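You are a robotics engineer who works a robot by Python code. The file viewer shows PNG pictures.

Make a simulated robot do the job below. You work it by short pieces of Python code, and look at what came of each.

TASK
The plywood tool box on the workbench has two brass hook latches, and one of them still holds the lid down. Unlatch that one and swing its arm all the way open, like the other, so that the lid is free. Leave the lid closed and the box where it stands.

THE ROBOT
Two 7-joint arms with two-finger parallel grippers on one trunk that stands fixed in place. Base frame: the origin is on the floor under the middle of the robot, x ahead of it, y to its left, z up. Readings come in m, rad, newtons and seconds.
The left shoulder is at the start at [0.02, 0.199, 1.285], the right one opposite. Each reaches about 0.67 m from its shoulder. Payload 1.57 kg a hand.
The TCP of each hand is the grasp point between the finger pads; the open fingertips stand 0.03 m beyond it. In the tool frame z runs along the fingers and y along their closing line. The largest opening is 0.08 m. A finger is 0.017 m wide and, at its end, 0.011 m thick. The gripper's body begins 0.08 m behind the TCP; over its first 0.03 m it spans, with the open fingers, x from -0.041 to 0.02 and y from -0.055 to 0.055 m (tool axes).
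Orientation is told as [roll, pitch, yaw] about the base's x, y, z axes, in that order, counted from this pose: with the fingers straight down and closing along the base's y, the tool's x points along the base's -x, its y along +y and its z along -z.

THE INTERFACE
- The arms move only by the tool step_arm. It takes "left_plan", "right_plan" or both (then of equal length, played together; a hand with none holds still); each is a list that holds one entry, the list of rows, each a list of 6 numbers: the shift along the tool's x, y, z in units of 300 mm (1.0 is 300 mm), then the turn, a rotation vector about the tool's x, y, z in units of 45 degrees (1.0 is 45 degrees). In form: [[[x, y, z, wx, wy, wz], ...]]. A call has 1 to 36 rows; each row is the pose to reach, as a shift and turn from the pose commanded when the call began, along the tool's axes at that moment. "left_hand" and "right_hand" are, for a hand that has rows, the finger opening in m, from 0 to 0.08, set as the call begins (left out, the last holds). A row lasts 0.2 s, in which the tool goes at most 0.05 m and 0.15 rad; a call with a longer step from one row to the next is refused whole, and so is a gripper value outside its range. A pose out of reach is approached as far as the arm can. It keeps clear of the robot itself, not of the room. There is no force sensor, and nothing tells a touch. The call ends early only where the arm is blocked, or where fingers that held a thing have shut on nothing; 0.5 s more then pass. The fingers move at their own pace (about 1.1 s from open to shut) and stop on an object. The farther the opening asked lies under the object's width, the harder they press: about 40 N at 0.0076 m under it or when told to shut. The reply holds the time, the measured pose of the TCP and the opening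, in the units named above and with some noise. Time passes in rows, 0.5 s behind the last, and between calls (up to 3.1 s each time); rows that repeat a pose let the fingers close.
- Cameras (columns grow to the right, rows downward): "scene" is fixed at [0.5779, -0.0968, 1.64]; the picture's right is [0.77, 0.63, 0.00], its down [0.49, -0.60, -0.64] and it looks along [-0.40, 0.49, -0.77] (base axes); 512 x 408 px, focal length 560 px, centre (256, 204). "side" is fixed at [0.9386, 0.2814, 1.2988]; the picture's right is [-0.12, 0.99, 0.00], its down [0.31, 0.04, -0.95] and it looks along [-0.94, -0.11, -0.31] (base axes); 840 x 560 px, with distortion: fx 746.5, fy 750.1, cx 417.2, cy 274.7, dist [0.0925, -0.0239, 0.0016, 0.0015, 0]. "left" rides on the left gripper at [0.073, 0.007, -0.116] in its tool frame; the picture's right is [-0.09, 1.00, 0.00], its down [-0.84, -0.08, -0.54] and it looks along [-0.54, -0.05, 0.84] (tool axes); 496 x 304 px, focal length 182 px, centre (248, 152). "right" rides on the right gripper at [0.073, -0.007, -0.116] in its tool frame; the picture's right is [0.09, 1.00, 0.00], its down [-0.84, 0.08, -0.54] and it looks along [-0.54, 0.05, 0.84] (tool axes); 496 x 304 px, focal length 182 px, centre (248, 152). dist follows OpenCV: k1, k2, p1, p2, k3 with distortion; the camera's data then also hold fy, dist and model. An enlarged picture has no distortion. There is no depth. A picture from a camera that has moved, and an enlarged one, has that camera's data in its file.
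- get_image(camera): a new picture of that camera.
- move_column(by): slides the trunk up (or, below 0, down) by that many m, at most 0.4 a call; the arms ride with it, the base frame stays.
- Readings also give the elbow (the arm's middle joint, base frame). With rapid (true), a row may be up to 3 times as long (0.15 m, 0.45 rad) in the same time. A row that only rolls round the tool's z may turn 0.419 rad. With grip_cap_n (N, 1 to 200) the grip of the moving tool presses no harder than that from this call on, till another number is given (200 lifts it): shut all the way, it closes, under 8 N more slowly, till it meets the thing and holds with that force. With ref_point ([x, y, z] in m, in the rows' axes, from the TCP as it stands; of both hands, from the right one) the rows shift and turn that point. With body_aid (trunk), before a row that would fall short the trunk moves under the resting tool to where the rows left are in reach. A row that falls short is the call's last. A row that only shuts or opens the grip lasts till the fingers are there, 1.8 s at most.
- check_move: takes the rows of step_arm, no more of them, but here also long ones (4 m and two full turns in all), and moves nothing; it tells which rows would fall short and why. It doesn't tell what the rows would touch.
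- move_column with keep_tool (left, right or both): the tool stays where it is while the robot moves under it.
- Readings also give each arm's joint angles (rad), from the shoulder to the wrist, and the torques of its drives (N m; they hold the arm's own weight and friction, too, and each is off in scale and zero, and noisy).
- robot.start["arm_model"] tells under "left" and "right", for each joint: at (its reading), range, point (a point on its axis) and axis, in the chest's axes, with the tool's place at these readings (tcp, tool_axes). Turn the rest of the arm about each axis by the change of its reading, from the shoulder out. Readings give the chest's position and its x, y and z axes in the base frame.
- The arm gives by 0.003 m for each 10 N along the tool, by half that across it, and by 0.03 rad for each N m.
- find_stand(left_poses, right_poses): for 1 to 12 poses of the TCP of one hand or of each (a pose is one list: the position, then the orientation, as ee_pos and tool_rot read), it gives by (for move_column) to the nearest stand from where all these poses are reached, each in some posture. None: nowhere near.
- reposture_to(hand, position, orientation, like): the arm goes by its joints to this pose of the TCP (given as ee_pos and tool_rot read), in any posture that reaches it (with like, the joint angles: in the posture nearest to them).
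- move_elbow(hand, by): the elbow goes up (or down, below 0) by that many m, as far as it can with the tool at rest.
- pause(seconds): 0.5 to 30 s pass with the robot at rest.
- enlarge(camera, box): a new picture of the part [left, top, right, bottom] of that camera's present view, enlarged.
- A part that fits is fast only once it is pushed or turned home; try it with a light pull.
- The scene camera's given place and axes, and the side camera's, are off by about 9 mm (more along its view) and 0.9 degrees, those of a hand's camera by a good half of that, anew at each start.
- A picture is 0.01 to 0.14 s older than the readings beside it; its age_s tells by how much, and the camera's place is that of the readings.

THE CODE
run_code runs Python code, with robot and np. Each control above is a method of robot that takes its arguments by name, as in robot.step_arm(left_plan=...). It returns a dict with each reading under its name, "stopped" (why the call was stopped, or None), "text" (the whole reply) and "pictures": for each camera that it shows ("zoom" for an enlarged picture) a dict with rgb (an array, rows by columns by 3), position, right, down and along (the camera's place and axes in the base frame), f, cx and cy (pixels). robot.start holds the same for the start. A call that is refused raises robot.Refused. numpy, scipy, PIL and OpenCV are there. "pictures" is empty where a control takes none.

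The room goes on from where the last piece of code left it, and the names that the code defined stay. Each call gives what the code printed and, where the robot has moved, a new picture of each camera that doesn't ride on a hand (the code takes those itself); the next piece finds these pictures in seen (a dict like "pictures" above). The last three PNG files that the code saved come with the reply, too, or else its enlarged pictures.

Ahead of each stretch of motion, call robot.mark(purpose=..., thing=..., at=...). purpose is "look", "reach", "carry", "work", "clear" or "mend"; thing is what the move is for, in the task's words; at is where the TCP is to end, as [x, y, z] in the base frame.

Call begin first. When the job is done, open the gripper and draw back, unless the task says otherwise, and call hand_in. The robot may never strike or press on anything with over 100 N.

Request:
begin()

```text
The code runs in /workdir/runs/start0.
time_s: 0.0
left_ee_pos: [0.2988, 0.3682, 1.1497]
left_tool_rot: [0.001, 0.0, 0.0]
left_grip_width: 0.08
left_joint angles: [1.122, 1.285, -0.712, 1.759, 1.522, -2.011, 0.41]
left_joint torques: [5.88, 2.14, 4.11, 0.5, 0.03, -0.03, -0.05]
left_elbow: [0.1042, 0.4219, 1.2667]
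right_ee_pos: [0.2943, 0.0299, 1.1602]
right_tool_rot: [-0.001, -0.001, 0.001]
right_grip_width: 0.08
right_joint angles: [1.543, 0.0, -1.183, 1.545, -1.611, 1.957, -1.611]
right_joint torques: [6.82, 0.34, 6.57, 0.81, 0.05, 0.07, -0.2]
right_elbow: [0.2552, -0.1738, 1.2886]
trunk travel left (down, up): [-0.66, 0.58]
chest position: [-0.0003, 0.0005, 1.2853]
chest axes: [[1.0, 0.0, 0.0], [0.0, 1.0, 0.0], [0.0, 0.0, 1.0]]
at 0 s; pictures: scene, side
```

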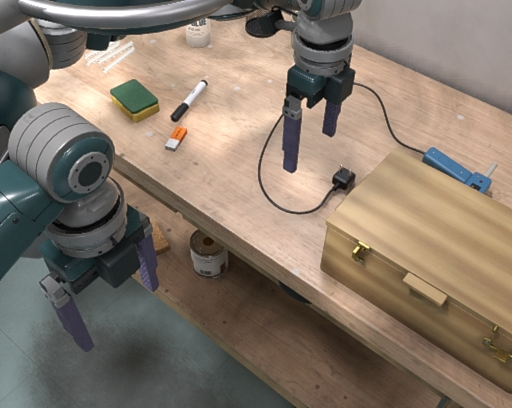

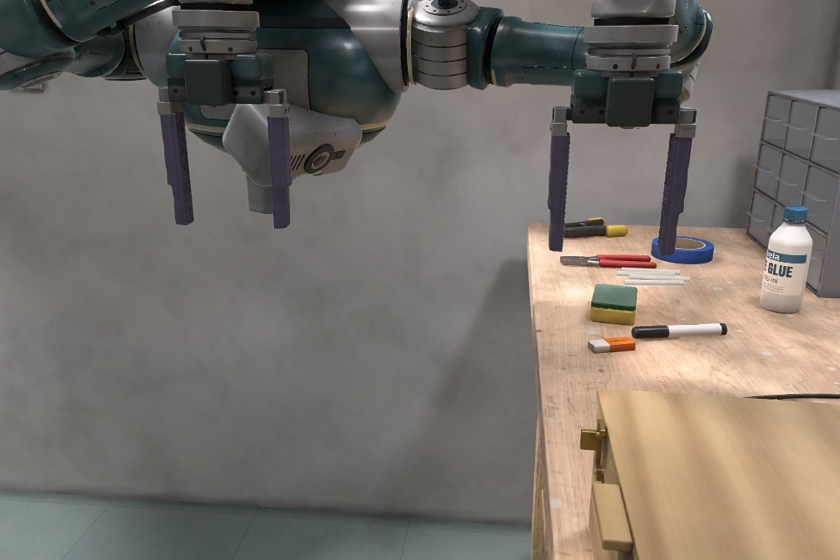

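```python
from PIL import Image
import json
print(robot.start.keys())
for k,v in robot.start['pictures'].items():
    print(k,{a:b for a,b in v.items() if a!='rgb'})
print(robot.start['arm_model'])
a=robot.enlarge(camera='scene',box=[320,215,405,283])
b=robot.enlarge(camera='scene',box=[440,305,512,385])
c=robot.enlarge(camera='side',box=[540,400,680,520])
for r in (a,b,c):
    print({k:v for k,v in r['pictures']['zoom'].items() if k!='rgb'}, r['pictures']['zoom']['rgb'].shape)
```

```text
dict_keys(['stopped', 'text', 'time_s', 'left_ee_pos', 'left_tool_rot', 'left_grip_width', 'left_joint angles', 'left_joint torques', 'left_elbow', 'right_ee_pos', 'right_tool_rot', 'right_grip_width', 'right_joint angles', 'right_joint torques', 'right_elbow', 'trunk travel left (down, up)', 'chest position', 'chest axes', 'pictures', 'arm_model'])
scene {'position': array([ 0.5779, -0.0968,  1.64  ]), 'right': array([0.7728, 0.6346, 0.    ]), 'down': array([ 0.4891, -0.5956, -0.6373]), 'along': array([-0.4044,  0.4925, -0.7706]), 'f': 560.5, 'cx': 256.0, 'cy': 204.0, 'age_s': 0.034}
right {'position': array([0.2198, 0.0226, 1.2757]), 'right': array([-9.160e-02,  9.958e-01, -6.000e-04]), 'down': array([0.8366, 0.0773, 0.5423]), 'along': array([ 0.54  ,  0.0492, -0.8402]), 'f': 181.9, 'cx': 248.0, 'cy': 152.0, 'age_s': 0.037}
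left {'position': array([0.2244, 0.3729, 1.263 ]), 'right': array([9.080e-02, 9.958e-01, 4.000e-04]), 'down': array([ 0.8363, -0.0764,  0.5429]), 'along': array([ 0.5407, -0.049 , -0.8398]), 'f': 181.9, 'cx': 248.0, 'cy': 152.0, 'age_s': 0.03}
side {'position': array([0.9386, 0.2814, 1.2988]), 'right': array([-0.1205,  0.9927,  0.    ]), 'down': array([ 0.3068,  0.0372, -0.951 ]), 'along': array([-0.9441, -0.1146, -0.3091]), 'f': 746.5, 'cx': 417.2, 'cy': 274.7, 'fy': 750.1, 'dist': array([ 0.0925, -0.0239,  0.0016,  0.0015,  0.    ]), 'model': 'radial', 'age_s': 0.026}
{'left': {'at': [1.12277, 1.28474, -0.71279, 1.75894, 1.52228, -2.0101, 0.41068], 'range': [[-1.15192, 2.96706], [-0.40143, 2.56563], [-2.56563, 2.56563], [0.03491, 2.51327], [-2.86234, 2.86234], [-2.00713, 2.00713], [-3.00197, 3.00197]], 'point': [[0.02, 0.1378, 0.0], [0.02, 0.1989, 0.0], [0.0382, 0.2678, -0.0088], [0.1042, 0.4236, -0.0185], [0.1738, 0.4219, 0.0105], [0.2984, 0.3677, 0.0744], [0.2984, 0.3677, 0.0194]], 'axis': [[0.0, -1.0, 0.0], [0.4332, 0.0, 0.9013], [-0.2543, -0.9594, 0.1222], [0.3709, -0.2135, -0.9038], [-0.8298, 0.3607, -0.4258], [-0.3984, -0.9172, -0.0005], [-0.0007, -0.0003, 1.0]], 'slides': [False, False, False, False, False, False, False], 'tcp': [0.2985, 0.3678, -0.1356], 'tool_axes': [[-1.0, -0.0009, -0.0007], [-0.0009, 1.0, 0.0003], [0.0007, 0.0003, -1.0]]}, 'right': {'at': [1.54287, 0.00052, -1.18403, 1.54427, -1.61164, 1.95651, -1.61094], 'range': [[-1.15192, 2.96706], [-0.40143, 2.56563], [-2.56563, 2.56563], [0.03491, 2.51327], [-2.86234, 2.86234], [-2.00713, 2.00713], [-3.00197, 3.00197]], 'point': [[0.02, -0.1378, 0.0], [0.02, -0.1989, 0.0], [0.0917, -0.199, -0.002], [0.2594, -0.1748, 0.0032], [0.2882, -0.11, 0.0288], [0.2938, 0.029, 0.0853], [0.2938, 0.029, 0.0303]], 'axis':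 [[0.0, -1.0, 0.0], [-0.0279, 0.0, -0.9996], [0.9996, -0.0004, -0.0279], [0.0257, -0.3772, 0.9258], [0.0375, 0.9258, 0.3761], [-0.9992, 0.0404, 0.0001], [-0.0001, -0.0001, -1.0]], 'slides': [False, False, False, False, False, False, False], 'tcp': [0.2938, 0.029, -0.1247], 'tool_axes': [[-1.0, 0.0002, 0.0001], [0.0002, 1.0, -0.0001], [-0.0001, -0.0001, -1.0]]}}
{'position': array([ 0.5779, -0.0968,  1.64  ]), 'right': array([0.7728, 0.6346, 0.    ]), 'down': array([ 0.4891, -0.5956, -0.6373]), 'along': array([-0.4044,  0.4925, -0.7706]), 'f': 3362.9, 'cx': -383.0, 'cy': -66.0, 'age_s': 0.034} (408, 512, 3)
{'position': array([ 0.5779, -0.0968,  1.64  ]), 'right': array([0.7728, 0.6346, 0.    ]), 'down': array([ 0.4891, -0.5956, -0.6373]), 'along': array([-0.4044,  0.4925, -0.7706]), 'f': 2858.5, 'cx': -793.6, 'cy': -515.1, 'age_s': 0.034} (408, 512, 3)
{'position': array([0.9386, 0.2814, 1.2988]), 'right': array([-0.1205,  0.9927,  0.    ]), 'down': array([ 0.3068,  0.0372, -0.951 ]), 'along': array([-0.9441, -0.1146, -0.3091]), 'f': 3567.1, 'cx': -487.7, 'cy': -586.7, 'age_s': 0.026} (564, 840, 3)
at 0 s; pictures: 002_zoom.png, 003_zoom.png, 004_zoom.png
```

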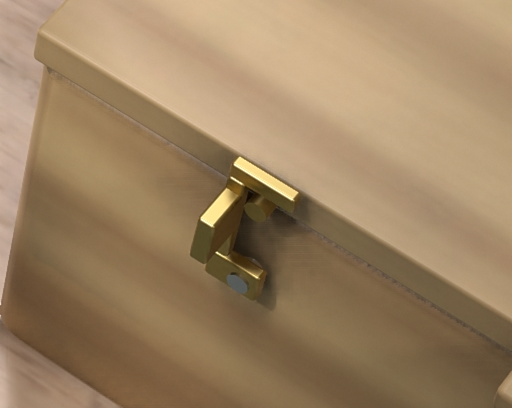

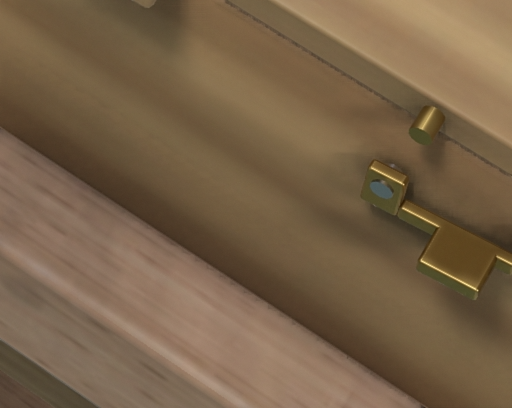

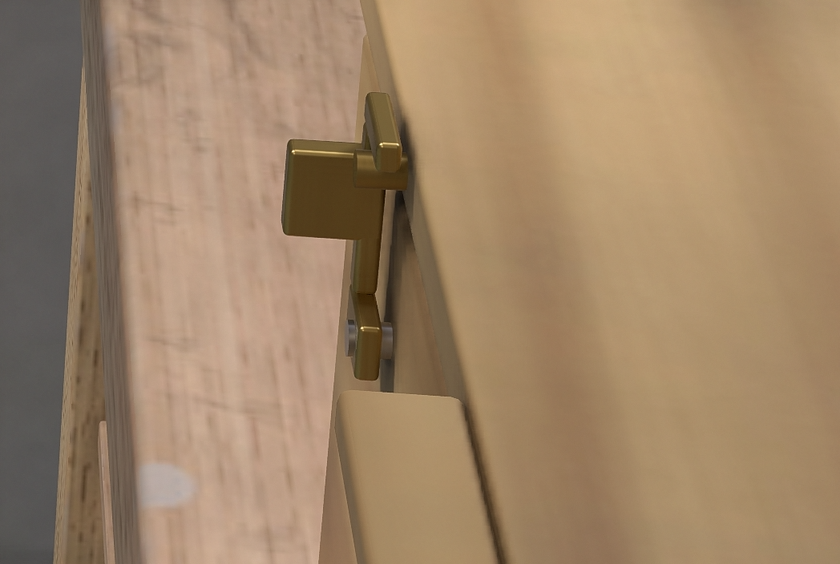

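```python
def save(p,name,s=1):
    im=Image.fromarray(np.asarray(p['rgb']).astype('uint8'))
    if s!=1: im=im.resize((int(im.width*s),int(im.height*s)),Image.LANCZOS)
    im.save(name)
L0=robot.get_image(camera='left')['pictures']['left']
R0=robot.get_image(camera='right')['pictures']['right']
save(L0,'L0.png',2);save(R0,'R0.png',2)
S0=robot.get_image(camera='scene')['pictures']['scene']
save(S0,'S0.png',2)
```

```text
at 0 s; pictures: L0.png, R0.png, S0.png
```

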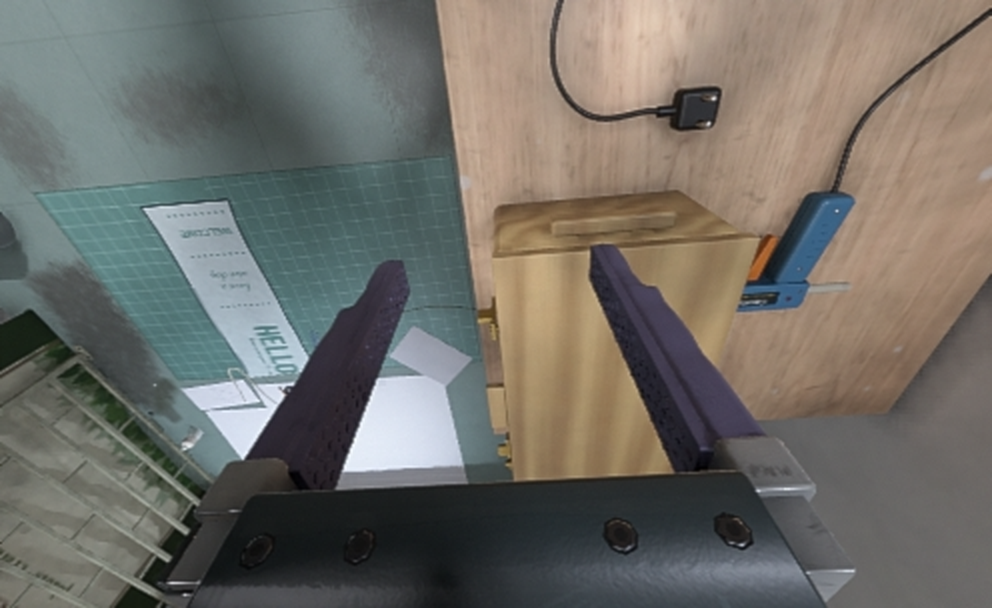

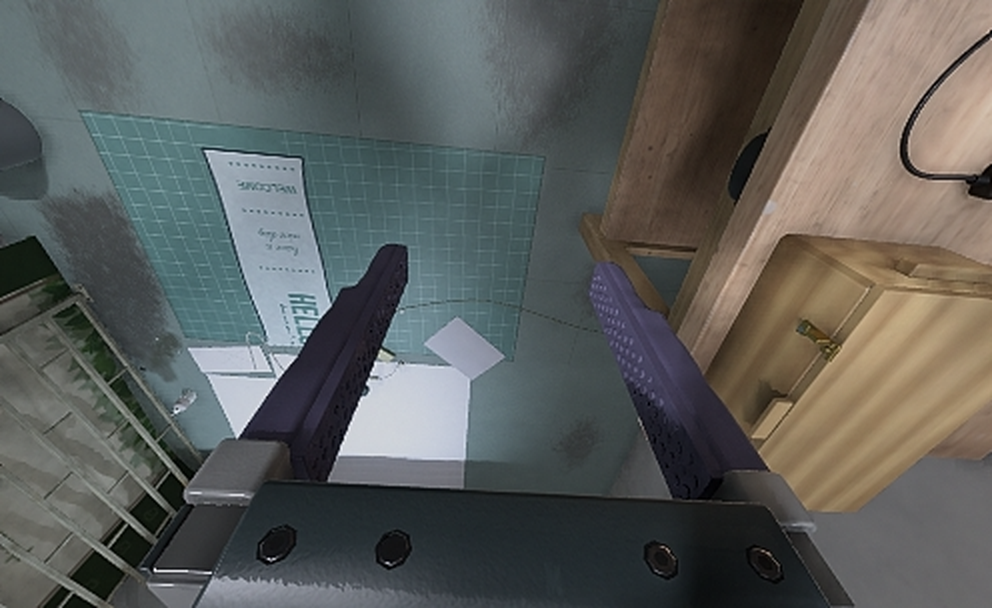

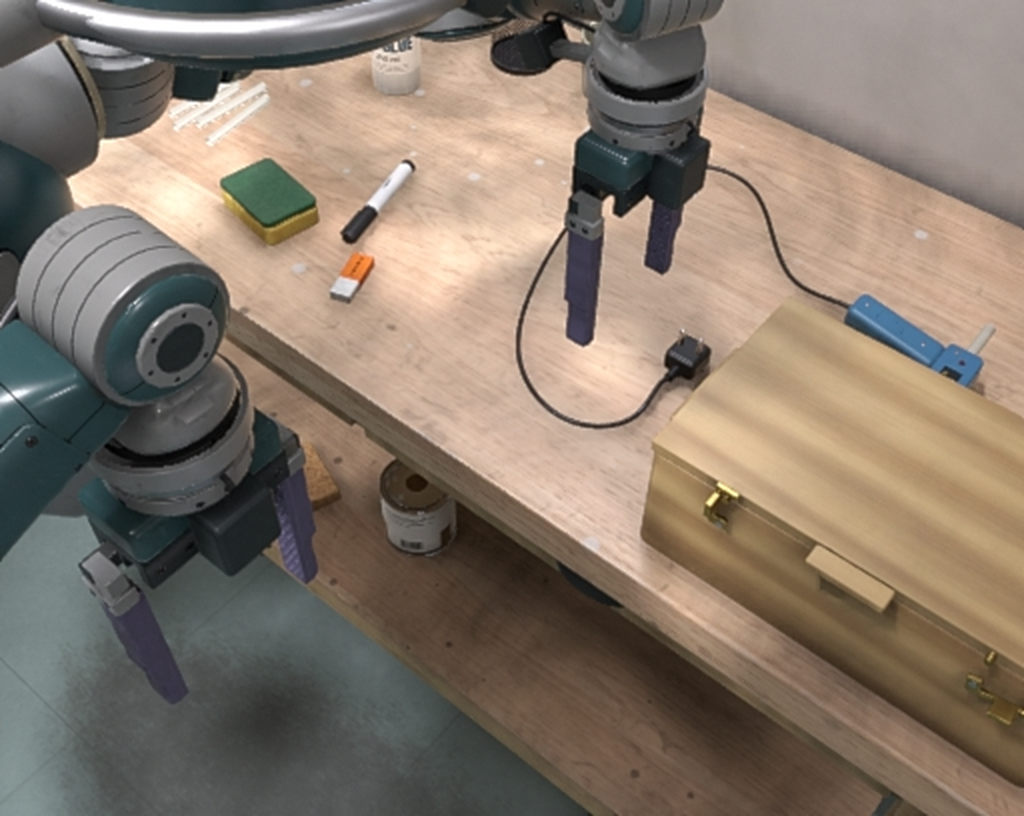

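```python
ZS=a['pictures']['zoom'];ZS2=b['pictures']['zoom'];ZD=c['pictures']['zoom']
ZR=robot.enlarge(camera='right',box=[370,140,452,190])['pictures']['zoom']
ZL=robot.enlarge(camera='left',box=[205,120,287,180])['pictures']['zoom']
ZL2=robot.enlarge(camera='left',box=[210,190,292,240])['pictures']['zoom']
save(ZR,'ZR.png',2);save(ZL,'ZL.png',2);save(ZL2,'ZL2.png',2)
for p in (ZR,ZL,ZL2): print({k:v for k,v in p.items() if k!='rgb'},p['rgb'].shape)
```

```text
{'position': array([0.2198, 0.0226, 1.2757]), 'right': array([-9.160e-02,  9.958e-01, -6.000e-04]), 'down': array([0.8366, 0.0773, 0.5423]), 'along': array([ 0.54  ,  0.0492, -0.8402]), 'f': 1100.1, 'cx': -738.0, 'cy': 73.4, 'age_s': 0.037} (304, 496, 3)
{'position': array([0.2244, 0.3729, 1.263 ]), 'right': array([9.080e-02, 9.958e-01, 4.000e-04]), 'down': array([ 0.8363, -0.0764,  0.5429]), 'along': array([ 0.5407, -0.049 , -0.8398]), 'f': 921.5, 'cx': 258.1, 'cy': 162.1, 'age_s': 0.03} (304, 496, 3)
{'position': array([0.2244, 0.3729, 1.263 ]), 'right': array([9.080e-02, 9.958e-01, 4.000e-04]), 'down': array([ 0.8363, -0.0764,  0.5429]), 'along': array([ 0.5407, -0.049 , -0.8398]), 'f': 1100.1, 'cx': 229.9, 'cy': -229.1, 'age_s': 0.03} (304, 496, 3)
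at 0 s; pictures: ZR.png, ZL.png, ZL2.png
```

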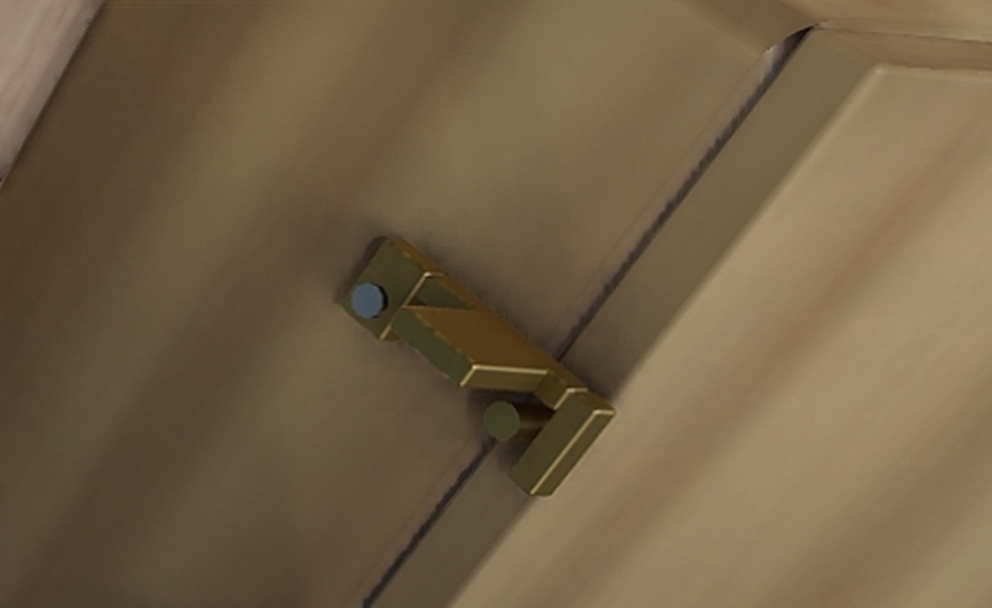

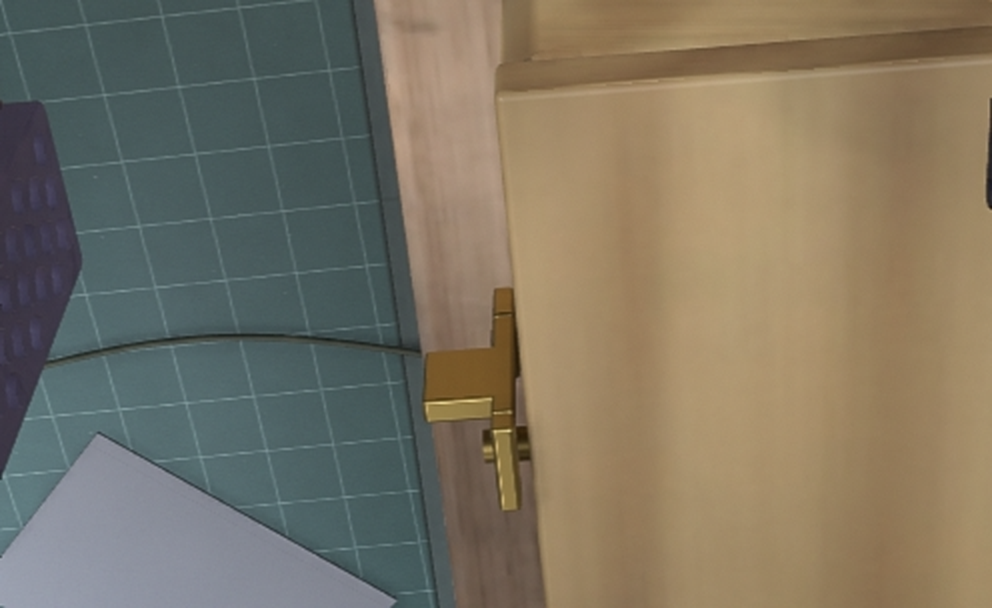

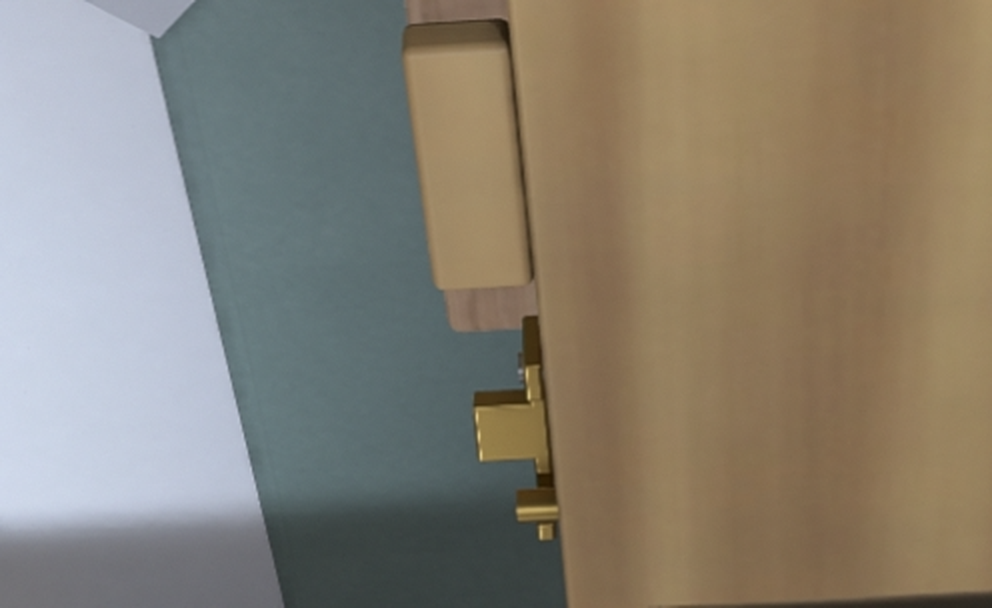

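```python
def ray(p,u,v):
    d=p['along']+p['right']*(u-p['cx'])/p['f']+p['down']*(v-p['cy'])/p.get('fy',p['f'])
    return np.array(p['position']),d/np.linalg.norm(d)
def tri(obs):
    A=np.zeros((3,3));B=np.zeros(3);rs=[ray(*o) for o in obs]
    for o,d in rs:
        M=np.eye(3)-np.outer(d,d);A+=M;B+=M@o
    X=np.linalg.solve(A,B)
    return X,[round(float(np.linalg.norm(np.cross(X-o,d))),4) for o,d in rs]
def proj(p,X):
    d=np.array(X)-p['position'];z=d@p['along']
    return np.array([p['cx']+p['f']*(d@p['right'])/z,p['cy']+p.get('fy',p['f'])*(d@p['down'])/z])
np.set_printoptions(precision=4,suppress=True)
OBS={
'pivot':[(ZS,237,284),(ZR,367.5/2,301/2),(ZD,349,338)],
'pin':[(ZS,256,211),(ZR,501/2,421/2),(ZD,355,170),(ZL,484/2,447/2)],
'tab_top_m':[(ZS,199,219),(ZR,475/2,367/2),(ZL,425/2,402/2),(ZD,288,140)],
'tab_top_p':[(ZS,213,227),(ZR,462/2,386/2),(ZL,428/2,421/2),(ZD,292,153)],
'tab_bot_m':[(ZS,191,255),(ZR,405/2,307/2),(ZL,427/2,352/2)],
'tab_bot_p':[(ZS,205,263),(ZR,392/2,325/2),(ZD,285,234)],
'lid_corner':[(ZS,39,33),(ZR,877/2,67/2),(ZL,499/2,95/2)],
'hook_top_m':[(ZS,234,165),(ZR,595/2,411/2),(ZL,495/2,431/2),(ZD,367,93)],
'hook_top_p':[(ZS,294,203),(ZR,530/2,494/2),(ZL,502/2,510/2),(ZD,380,145)],
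'pin2':[(ZS2,421,133),(ZL2,517/2,506/2)],
'pivot2':[(ZS2,381,189),(ZL2,518/2,367/2)],
'tab2_in':[(ZS2,420,262),(ZL2,476/2,406/2)],
'tab2_out':[(ZS2,478,291),(ZL2,480/2,461/2)],
}
for k,o in OBS.items(): print(k,*tri(o))
```

```text
pivot [0.4118 0.3513 0.9718] [0.0099, 0.006, 0.0055]
pin [0.413  0.3499 1.0044] [0.0101, 0.0048, 0.0056, 0.0022]
tab_top_m [0.4035 0.3403 1.0036] [0.0101, 0.005, 0.002, 0.0052]
tab_top_p [0.4074 0.3405 1.0035] [0.0102, 0.005, 0.0021, 0.0054]
tab_bot_m [0.4023 0.337  0.9914] [0.0081, 0.0048, 0.004]
tab_bot_p [0.4063 0.3408 0.9873] [0.0093, 0.0058, 0.005]
lid_corner [0.3441 0.3554 1.0112] [0.0086, 0.0054, 0.0041]
hook_top_m [0.4038 0.3523 1.0129] [0.0103, 0.0048, 0.0022, 0.0053]
hook_top_p [0.4204 0.3522 1.0129] [0.0105, 0.0049, 0.0022, 0.0057]
pin2 [0.6047 0.3444 1.0064] [0.0063, 0.0063]
pivot2 [0.6049 0.345  0.9751] [0.0065, 0.0065]
tab2_in [0.621  0.335  0.9719] [0.0066, 0.0066]
tab2_out [0.6349 0.3347 0.9753] [0.0065, 0.0065]
at 0 s; pictures: none, as the robot has not moved
```

```python
FS=robot.enlarge(camera='scene',box=[265,105,360,181])['pictures']['zoom']
FD=robot.enlarge(camera='side',box=[535,180,695,286])['pictures']['zoom']
FL=robot.enlarge(camera='left',box=[165,90,335,194])['pictures']['zoom']
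save(FS,'FS.png',2);save(FD,'FD.png',1.5);save(FL,'FL.png',2.5)
```

```text
at 0 s; pictures: FS.png, FD.png, FL.png
```

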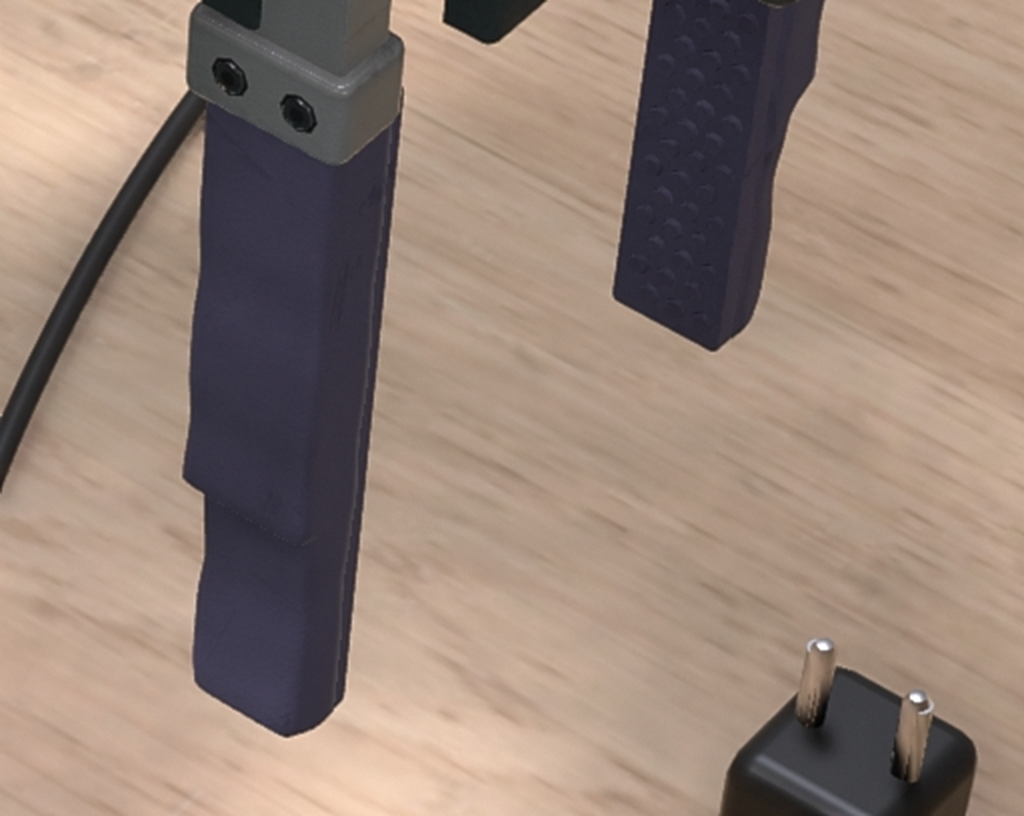

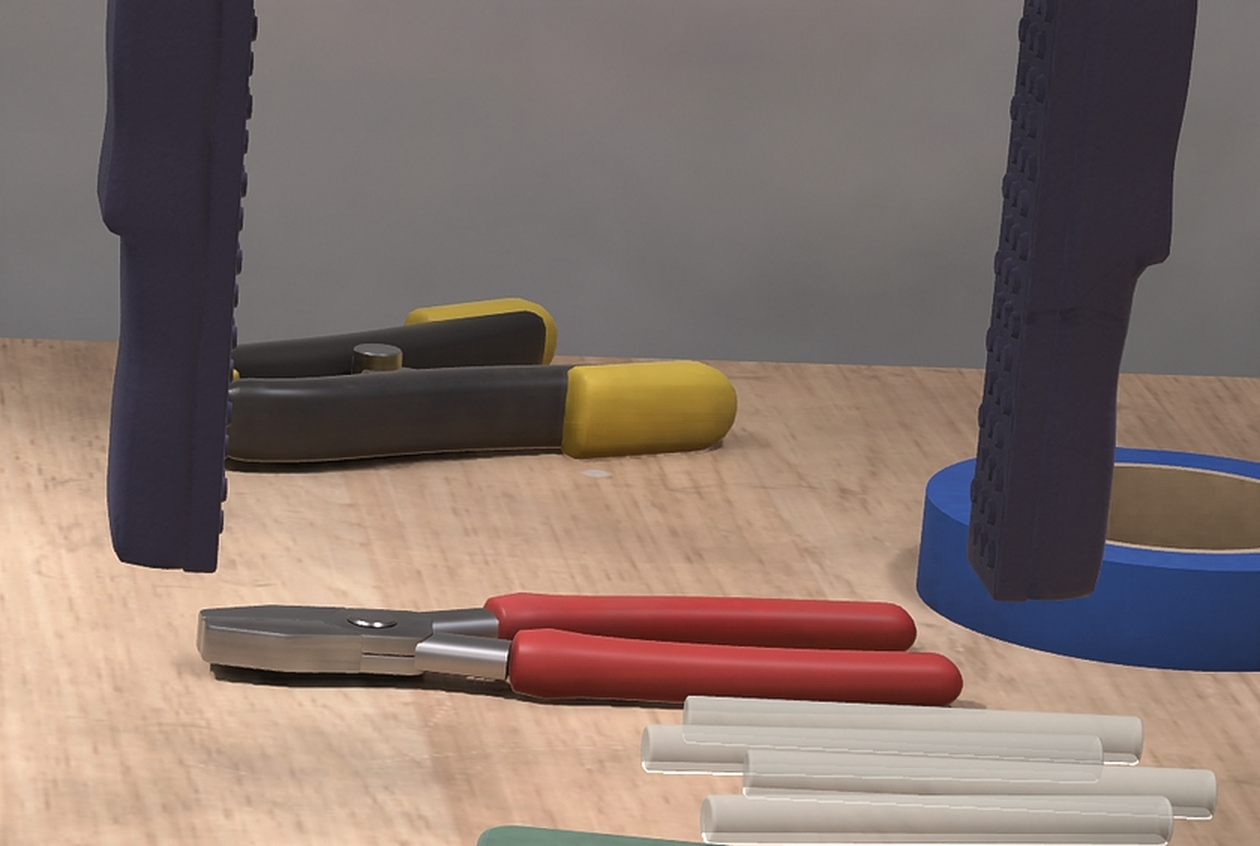

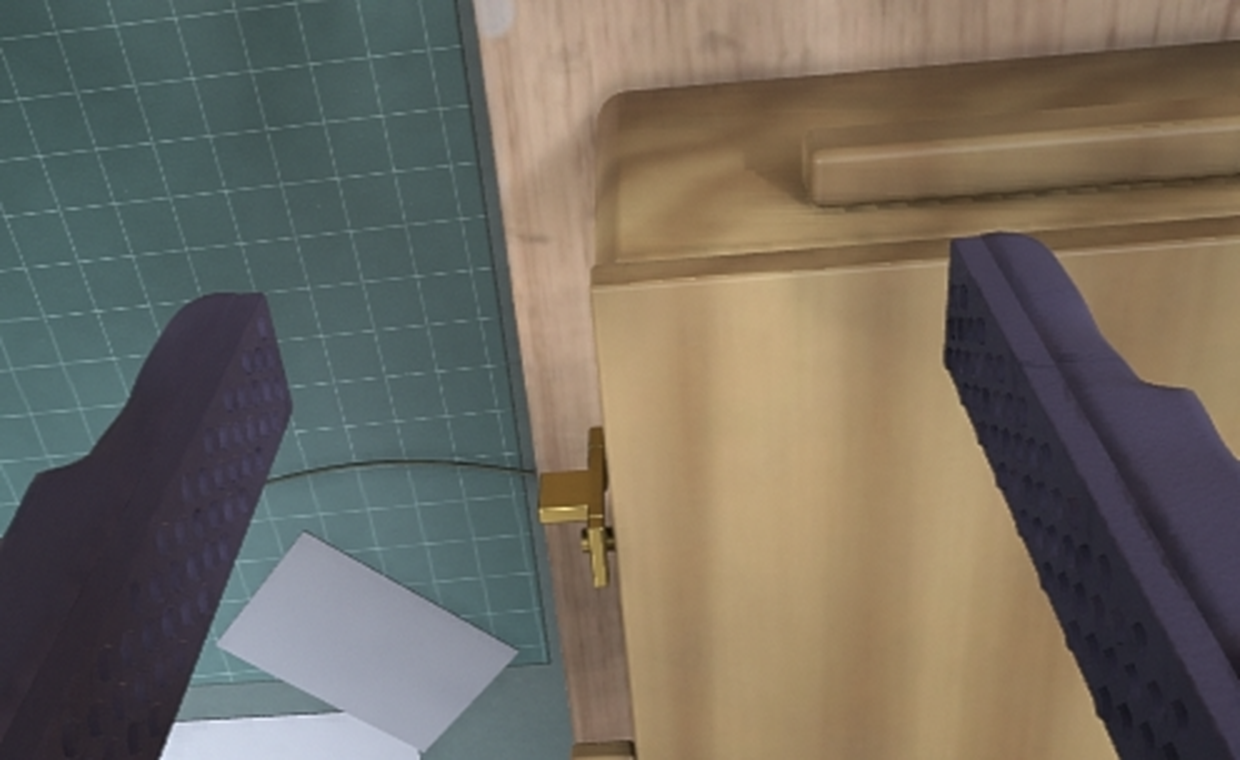

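```python
GS=robot.enlarge(camera='scene',box=[60,265,180,361])['pictures']['zoom']
GD=robot.enlarge(camera='side',box=[150,150,310,256])['pictures']['zoom']
GR=robot.enlarge(camera='right',box=[165,90,335,194])['pictures']['zoom']
save(GS,'GS.png',2);save(GD,'GD.png',1.5);save(GR,'GR.png',2.5)
```

```text
at 0 s; pictures: GS.png, GD.png, GR.png
```

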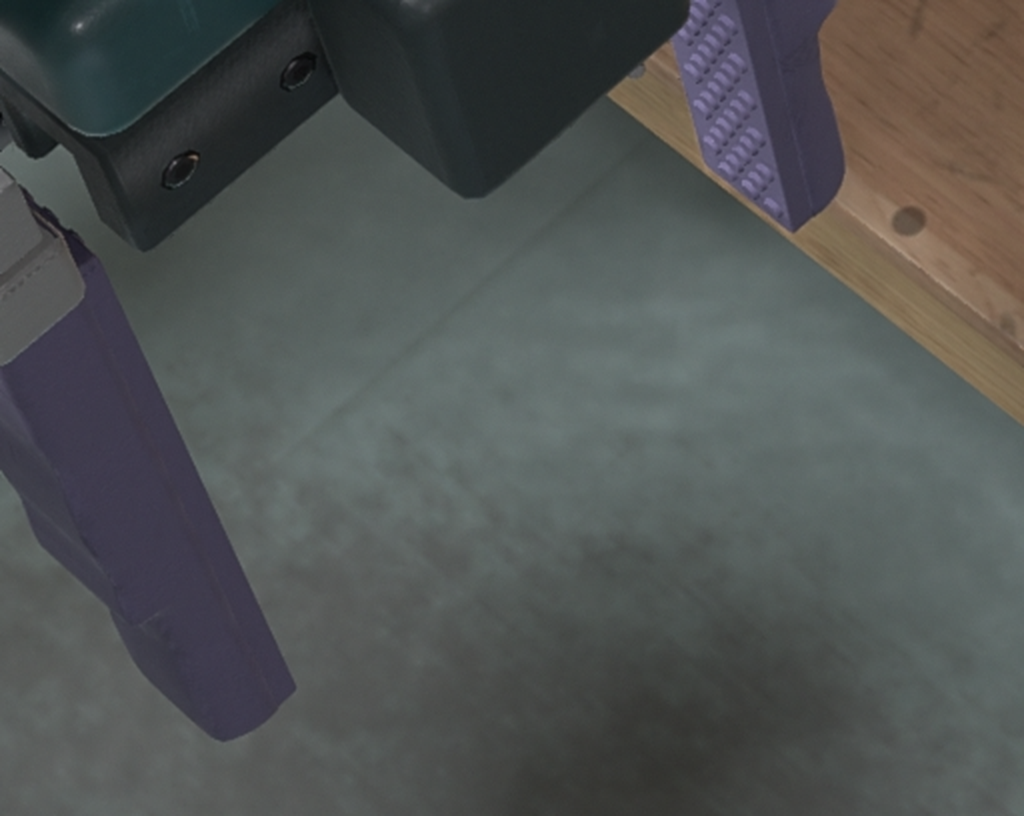

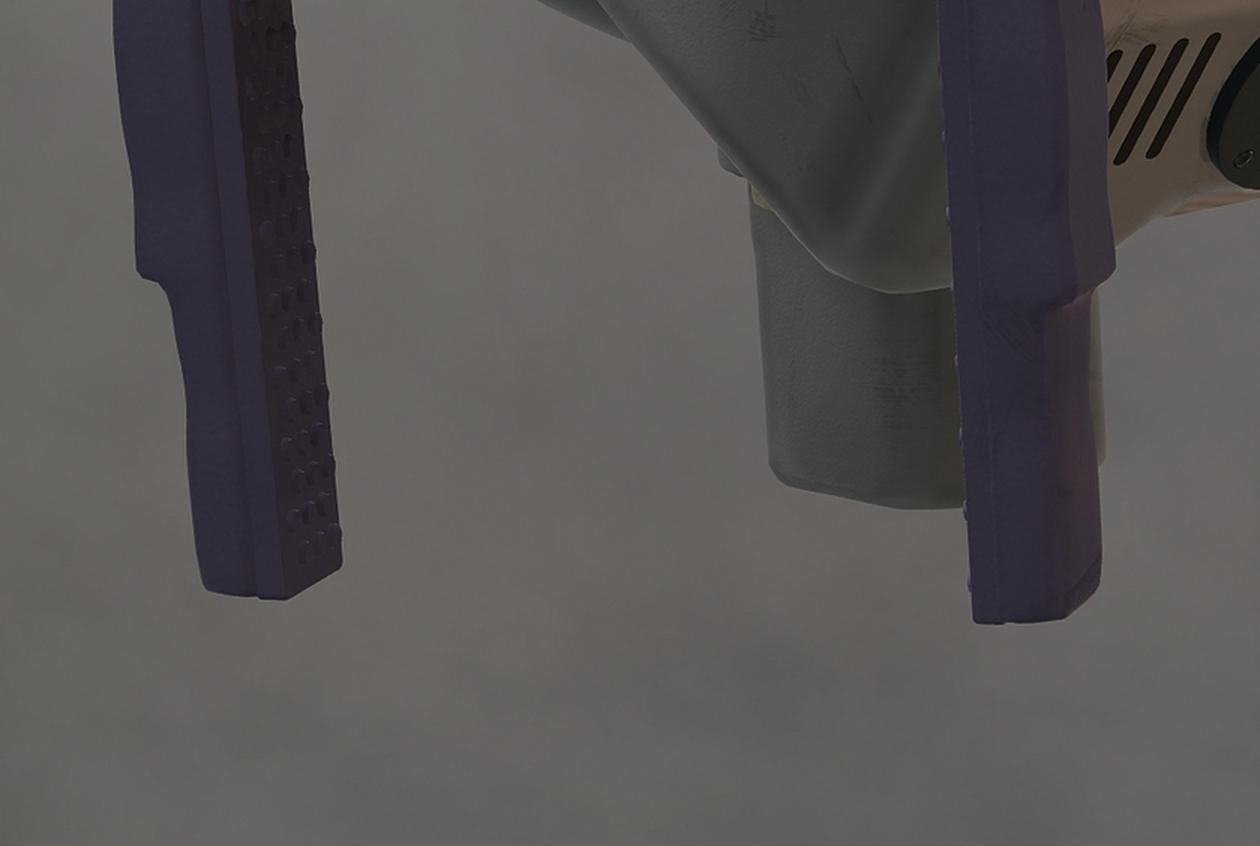

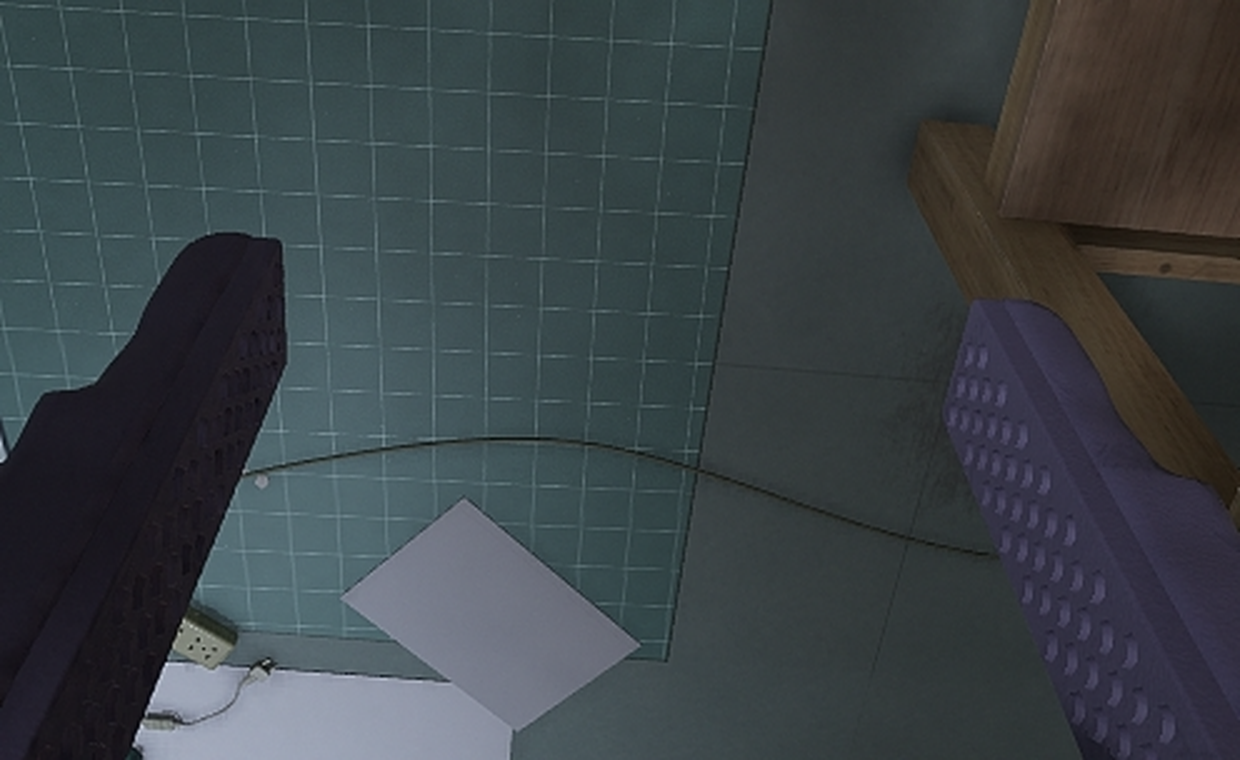

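```python
from scipy.spatial.transform import Rotation as Ro, Slerp
from scipy.optimize import least_squares
R0m=np.diag([-1.,1,-1])
def Rtool(rpy): return Ro.from_euler('xyz',rpy).as_matrix()@R0m
def rpy_of(R): return Ro.from_matrix(R@R0m.T).as_euler('xyz')
st=robot.start
poseL0=(np.array([0.2986,0.3682,1.1497]),Rtool(st['left_tool_rot']))
poseR0=(np.array([0.2941,0.0296,1.1603]),Rtool(st['right_tool_rot']))
for p in (ZS,ZS2,FS,GS,S0): p['cam']='scene'
for p in (ZD,FD,GD): p['cam']='side'
for p in (ZL,ZL2,FL,L0): p['cam']='left'
for p in (ZR,GR,R0): p['cam']='right'
# (pic,u,v,pose,opening,sx,sy)
FO=[(FS,613/2,297/2,poseL0,.08,1,1),(FS,714/2,352/2,poseL0,.08,-1,1),(FS,345/2,699/2,poseL0,.08,-1,-1),
(FD,216/1.5,572/1.5,poseL0,.08,-1,-1),(FD,997/1.5,601/1.5,poseL0,.08,-1,1),(FD,968/1.5,566/1.5,poseL0,.08,1,1),
(FL,264/2.5,293/2.5,poseL0,.08,1,-1),(FL,292/2.5,410/2.5,poseL0,.08,-1,-1),(FL,951/2.5,239/2.5,poseL0,.08,1,1),(FL,944/2.5,360/2.5,poseL0,.08,-1,1),
(GS,704/2,163/2,poseR0,.08,1,1),(GS,794/2,232/2,poseR0,.08,-1,1),(GS,297/2,688/2,poseR0,.08,-1,-1),
(GD,288/1.5,600/1.5,poseR0,.08,-1,-1),(GD,342/1.5,568/1.5,poseR0,.08,1,-1),(GD,974/1.5,624/1.5,poseR0,.08,-1,1),
(GR,281/2.5,239/2.5,poseR0,.08,1,-1),(GR,287/2.5,362/2.5,poseR0,.08,-1,-1),(GR,973/2.5,299/2.5,poseR0,.08,1,1),(GR,944/2.5,417/2.5,poseR0,.08,-1,1)]
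cams=['scene','side','left','right']
def cproj(p,X,C):
    c=C[p['cam']];M=np.array([p['right'],p['down'],p['along']])
    d=Ro.from_rotvec(c[3:]).as_matrix()@(M@(np.array(X)-p['position'])-c[:3])
    return np.array([p['cx']+p['f']*d[0]/d[2],p['cy']+p['f']*d[1]/d[2]]),d[2]
def cray(p,u,v,C):
    c=C[p['cam']];M=np.array([p['right'],p['down'],p['along']])
    d=M.T@Ro.from_rotvec(c[3:]).as_matrix().T@np.array([(u-p['cx'])/p['f'],(v-p['cy'])/p['f'],1])
    return p['position']+M.T@c[:3],d/np.linalg.norm(d)
def BA():
    names=list(OBS);x0=np.concatenate([np.zeros(24),[.0085,.0005,.03]]+[tri(OBS[n])[0] for n in names])
    def un(x): return {c:x[6*i:6*i+6] for i,c in enumerate(cams)},x[24:27],{n:x[27+3*i:30+3*i] for i,n in enumerate(names)}
    def res(x):
        C,g,P=un(x);r=[]
        for c in cams:
            s=1 if c in('scene','side') else .55
            r+=list(C[c][:3]/(np.array([.006,.006,.01])*s))+list(C[c][3:]/(.01*s))
        r+=list((g-[.0085,.0005,.03])/.001)
        for p,u,v,(t,R),o,sx,sy in FO:
            q,z=cproj(p,t+R@[sx*g[0],sy*(o/2+g[1]),g[2]],C);r+=list((q-[u,v])*z/p['f']/.0005)
        for n in names:
            for p,u,v in OBS[n]:
                q,z=cproj(p,P[n],C);r+=list((q-[u,v])*z/p['f']/.0004)
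        return np.array(r)
    s=least_squares(res,x0,loss='soft_l1',x_scale=.001)
    C,g,P=un(s.x);sd=np.sqrt(np.diag(np.linalg.inv(s.jac.T@s.jac)))
    print('rms',np.sqrt(np.mean(s.fun[27:]**2)),'max',abs(s.fun[27:]).max(),'g',g)
    for c in cams: print(c,C[c])
    for i,n in enumerate(names): print(n,P[n],sd[27+3*i:30+3*i])
    return C,g,P
C,g,P=BA()
def onplane(p,u,v,n,d):
    o,r=cray(p,u,v,C);n=np.array(n);return o+r*(d-o@n)/(r@n)
zt=P['lid_corner'][2]
for q in [(ZS,39,33),(ZS,512,322),(ZS2,275,0),(ZS2,512,148),(ZL,545/2,600/2),(ZL2,512/2,2),(ZL2,568/2,600/2),(ZR,455/2,605/2)]:
    print(onplane(*q,[0,0,1],zt))
```

```text
rms 0.3160807064537433 max 1.3062582719179416 g [0.0082 0.0009 0.0299]
scene [-0.0007  0.0024 -0.0254 -0.0143 -0.0086  0.005 ]
side [-0.0036  0.001  -0.0005 -0.0043 -0.0006  0.0042]
left [ 0.0013 -0.0001 -0.001   0.     -0.0023  0.0036]
right [-0.0029 -0.0015  0.0022  0.0012 -0.0045 -0.    ]
pivot [0.4143 0.3535 0.9746] [0.0007 0.0005 0.0012]
pin [0.4146 0.3523 1.0061] [0.0006 0.0004 0.0011]
tab_top_m [0.4049 0.3427 1.0053] [0.0006 0.0004 0.0011]
tab_top_p [0.4089 0.3429 1.0052] [0.0006 0.0004 0.0011]
tab_bot_m [0.4049 0.3428 0.9901] [0.0006 0.0005 0.0012]
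tab_bot_p [0.4088 0.343  0.99  ] [0.0007 0.0005 0.0011]
lid_corner [0.3453 0.3611 1.0111] [0.0005 0.0005 0.0011]
hook_top_m [0.4052 0.3548 1.0147] [0.0006 0.0004 0.0011]
hook_top_p [0.4221 0.3547 1.0146] [0.0006 0.0004 0.0011]
pin2 [0.6136 0.3519 1.0062] [0.0009 0.0009 0.0017]
pivot2 [0.6136 0.3526 0.9746] [0.0009 0.0009 0.0017]
tab2_in [0.6303 0.3424 0.9711] [0.001  0.0009 0.0017]
tab2_out [0.6448 0.3421 0.9743] [0.001  0.001  0.0018]
[0.3453 0.3609 1.0111]
[0.4782 0.3602 1.0111]
[0.5684 0.3605 1.0111]
[0.6328 0.3593 1.0111]
[0.4463 0.3602 1.0111]
[0.4742 0.3609 1.0111]
[0.6377 0.3599 1.0111]
[0.4488 0.3613 1.0111]
at 0 s; pictures: none, as the robot has not moved
```

```python
A1=onplane(ZS2,420,262,[0,1,0],.342);A2=onplane(ZS2,478,291,[0,1,0],.342)
print(A1,A2,np.degrees(np.arctan2(A2[0]-A1[0],A2[2]-A1[2])))
B1=onplane(ZS2,402,208,[0,1,0],.354);B2=onplane(ZS2,511,264,[0,1,0],.354)
print(B1,B2,np.degrees(np.arctan2(B2[0]-B1[0],B2[2]-B1[2])))
print('box foot',onplane(ZS,8,335,[0,1,0],.361),onplane(ZS,120,408,[0,1,0],.361))
AM=st['arm_model']
def fk(q,side='left',cz=1.2853):
    m=AM[side];R=np.eye(3);t=np.zeros(3);pts=[]
    for i in range(7):
        p=np.array(m['point'][i]);ax=np.array(m['axis'][i]);ax/=np.linalg.norm(ax)
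        pts.append(R@p+t+[0,0,cz])
        Ri=Ro.from_rotvec(ax*(q[i]-m['at'][i])).as_matrix()
        t=t+R@(p-Ri@p);R=R@Ri
    return R@np.array(m['tcp'])+t+[0,0,cz],R@np.array(m['tool_axes']).T,np.array(pts)
def ik(p,R,q0,side='left',cz=1.2853,w=.002):
    lo,hi=np.array(AM[side]['range']).T
    def f(q):
        a,b,_=fk(q,side,cz);return np.concatenate([a-p,.2*Ro.from_matrix(b@R.T).as_rotvec(),w*(q-q0)])
    s=least_squares(f,np.clip(q0,lo+.011,hi-.011),bounds=(lo+.01,hi-.01),max_nfev=60)
    return s.x,np.linalg.norm(s.fun[:6])
PIV=np.array([.4144,.356,.9746])
def gpose(b,sgn,th,ytip=.3505,zc=.997):
    z=np.array([0,np.cos(b),-np.sin(b)]);x=sgn*np.array([0,np.sin(b),np.cos(b)]);R=np.array([x,np.cross(z,x),z]).T
    tip=np.array([.4069,ytip-.0085*abs(np.sin(b)),zc]);p=tip-.03*z
    Q=Ro.from_rotvec([0,-th,0]).as_matrix()
    return PIV+Q@(p-PIV),Q@R
qL=np.array(st['left_joint angles'])
for sgn in (1,-1):
  for bd in (0,20,35,50):
    for cz in (1.2853,1.15):
        q=qL.copy();out=[]
        for th in (0,40,85):
            q,e=ik(*gpose(np.radians(bd),sgn,np.radians(th)),q,cz=cz)
            out.append((round(e,4),q.round(2),fk(q,cz=cz)[2][3].round(2)))
        print(sgn,bd,cz);[print('   ',*o) for o in out]
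```

```text
[0.6302 0.342  0.9714] [0.6448 0.342  0.9744] 78.44152347685075
[0.6203 0.354  0.9703] [0.6482 0.354  0.975 ] 80.45737897006737
box foot [0.3513 0.361  0.8829] [0.3882 0.361  0.8829]
1 0 1.2853
    0.019 [ 0.97 -0.08 -1.9   0.23  0.34 -1.8  -0.89] [0.21 0.16 1.14]
    0.0164 [ 0.92 -0.08 -1.8   0.23  0.24 -1.81 -0.17] [0.2  0.15 1.14]
    0.0227 [ 0.87 -0.08 -1.63  0.22  0.06 -1.79  0.62] [0.2  0.15 1.13]
1 0 1.15
    0.0083 [ 1.62  0.07 -2.56  1.03  1.2  -2.   -0.7 ] [0.26 0.2  1.14]
    0.0129 [ 1.63  0.09 -2.56  1.12  1.22 -2.    0.08] [0.26 0.21 1.14]
    0.01 [ 1.56  0.08 -2.56  1.06  1.21 -2.    0.88] [0.26 0.2  1.13]
1 20 1.2853
    0.0002 [ 1.19  0.19 -1.87  0.79  0.64 -1.91 -0.81] [0.24 0.22 1.19]
    0.0001 [ 1.16  0.36 -1.96  1.23  0.5  -2.    0.05] [0.23 0.26 1.18]
    0.0 [ 0.94  0.25 -1.98  0.98  0.19 -1.99  0.81] [0.21 0.24 1.14]
1 20 1.15
    0.0001 [ 1.77  0.29 -2.27  1.28  1.2  -2.   -0.72] [0.25 0.25 1.18]
    0.0 [ 1.82  0.37 -2.36  1.69  1.08 -2.    0.19] [0.25 0.27 1.19]
    0.0103 [ 1.72  0.24 -2.56  1.67  1.   -2.    1.11] [0.26 0.24 1.16]
1 35 1.2853
    0.0001 [ 1.27  0.41 -1.72  1.12  0.75 -1.9  -0.81] [0.24 0.27 1.21]
    0.0 [ 1.09  0.64 -1.73  1.67  0.3  -1.97 -0.05] [0.2  0.32 1.19]
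    0.0 [ 0.83  0.51 -1.85  1.39 -0.22 -2.    0.71] [0.18 0.29 1.13]
1 35 1.15
    0.0001 [ 1.79  0.47 -2.01  1.36  1.17 -2.   -0.82] [0.24 0.29 1.19]
    0.0 [ 1.82  0.67 -2.12  1.98  0.86 -2.    0.06] [0.22 0.33 1.19]
    0.0201 [ 1.77  0.42 -2.56  1.98  0.7  -2.    1.11] [0.24 0.28 1.17]
1 50 1.2853
    0.0001 [ 1.29  0.59 -1.53  1.28  0.84 -1.84 -0.89] [0.23 0.31 1.23]
    0.0 [ 1.03  0.9  -1.59  1.96  0.26 -1.77 -0.15] [0.17 0.37 1.2 ]
    0.0 [ 0.74  0.73 -1.83  1.63 -0.52 -1.85  0.67] [0.15 0.34 1.14]
1 50 1.15
    0.0001 [ 1.75  0.63 -1.73  1.38  1.17 -2.   -0.95] [0.23 0.32 1.18]
    0.0 [ 1.61  0.99 -1.72  2.19  0.69 -1.94 -0.22] [0.17 0.38 1.15]
    0.0001 [ 0.96  1.01 -1.69  2.23 -0.47 -2.    0.28] [0.14 0.39 1.06]
-1 0 1.2853
    0.0191 [ 0.93 -0.07 -1.59  0.23  0.02 -1.81  2.21] [0.21 0.16 1.14]
    0.0164 [ 0.88 -0.08 -1.37  0.23 -0.21 -1.81  2.92] [0.2  0.15 1.14]
    0.0623 [ 0.4  -0.19 -0.04  1.07 -1.57 -1.57  2.99] [0.14 0.15 1.08]
-1 0 1.15
    0.0001 [ 0.76  0.04 -0.53  1.04 -1.25 -2.    1.42] [0.2  0.19 0.99]
    0.0 [ 0.68  0.03 -0.49  1.12 -1.31 -1.99  2.1 ] [0.19 0.19 0.98]
    0.0 [ 0.65  0.   -0.44  1.07 -1.34 -1.96  2.95] [0.18 0.19 0.97]
-1 20 1.2853
    0.0001 [ 1.04  0.2  -1.46  0.79  0.21 -1.98  2.17] [0.23 0.22 1.17]
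    0.0001 [ 0.63  0.32 -1.01  1.23 -0.5  -2.    2.61] [0.17 0.25 1.1 ]
    0.0351 [ 0.16 -0.15 -0.1   1.34 -1.57 -1.31  2.99] [0.08 0.16 1.06]
-1 20 1.15
    0.0001 [ 1.77  0.29 -2.27  1.28  1.2  -2.    2.42] [0.25 0.25 1.18]
    0.0403 [ 1.73  0.45 -2.16  1.52  0.92 -2.    2.99] [0.24 0.28 1.17]
    0.0001 [ 0.48  0.36 -0.77  1.68 -1.04 -2.    2.85] [0.14 0.27 0.95]
-1 35 1.2853
    0.0001 [ 1.1   0.41 -1.38  1.12  0.43 -2.    2.18] [0.23 0.27 1.19]
    0.0001 [ 0.75  0.62 -1.25  1.67 -0.09 -2.    2.76] [0.17 0.32 1.14]
    0.0229 [-0.05 -0.12 -0.05  1.57 -1.56 -1.01  2.99] [0.03 0.17 1.05]
-1 35 1.15
    0.0001 [ 1.79  0.47 -2.01  1.36  1.17 -2.    2.32] [0.24 0.29 1.19]
    0.0202 [ 1.71  0.78 -1.94  1.97  0.75 -2.    2.99] [0.21 0.35 1.17]
    0.0001 [ 0.48  0.67 -0.99  2.   -0.8  -2.    2.98] [0.13 0.33 0.98]
-1 50 1.2853
    0.0001 [ 1.02  0.52 -1.06  1.28  0.45 -1.99  2.04] [0.21 0.3  1.18]
    0.0 [ 0.63  0.83 -1.08  1.96  0.02 -1.81  2.7 ] [0.13 0.36 1.15]
    0.0157 [-0.22 -0.15  0.11  1.74 -1.56 -0.56  2.99] [-0.01  0.17  1.05]
-1 50 1.15
    0.0001 [ 1.75  0.63 -1.73  1.38  1.17 -2.    2.19] [0.23 0.32 1.18]
    0.0 [ 1.61  0.99 -1.72  2.19  0.69 -1.94  2.92] [0.17 0.38 1.15]
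    0.0002 [ 0.19  0.84 -0.78  2.23 -0.8  -1.69  2.99] [0.07 0.36 0.98]
at 0 s; pictures: none, as the robot has not moved
```

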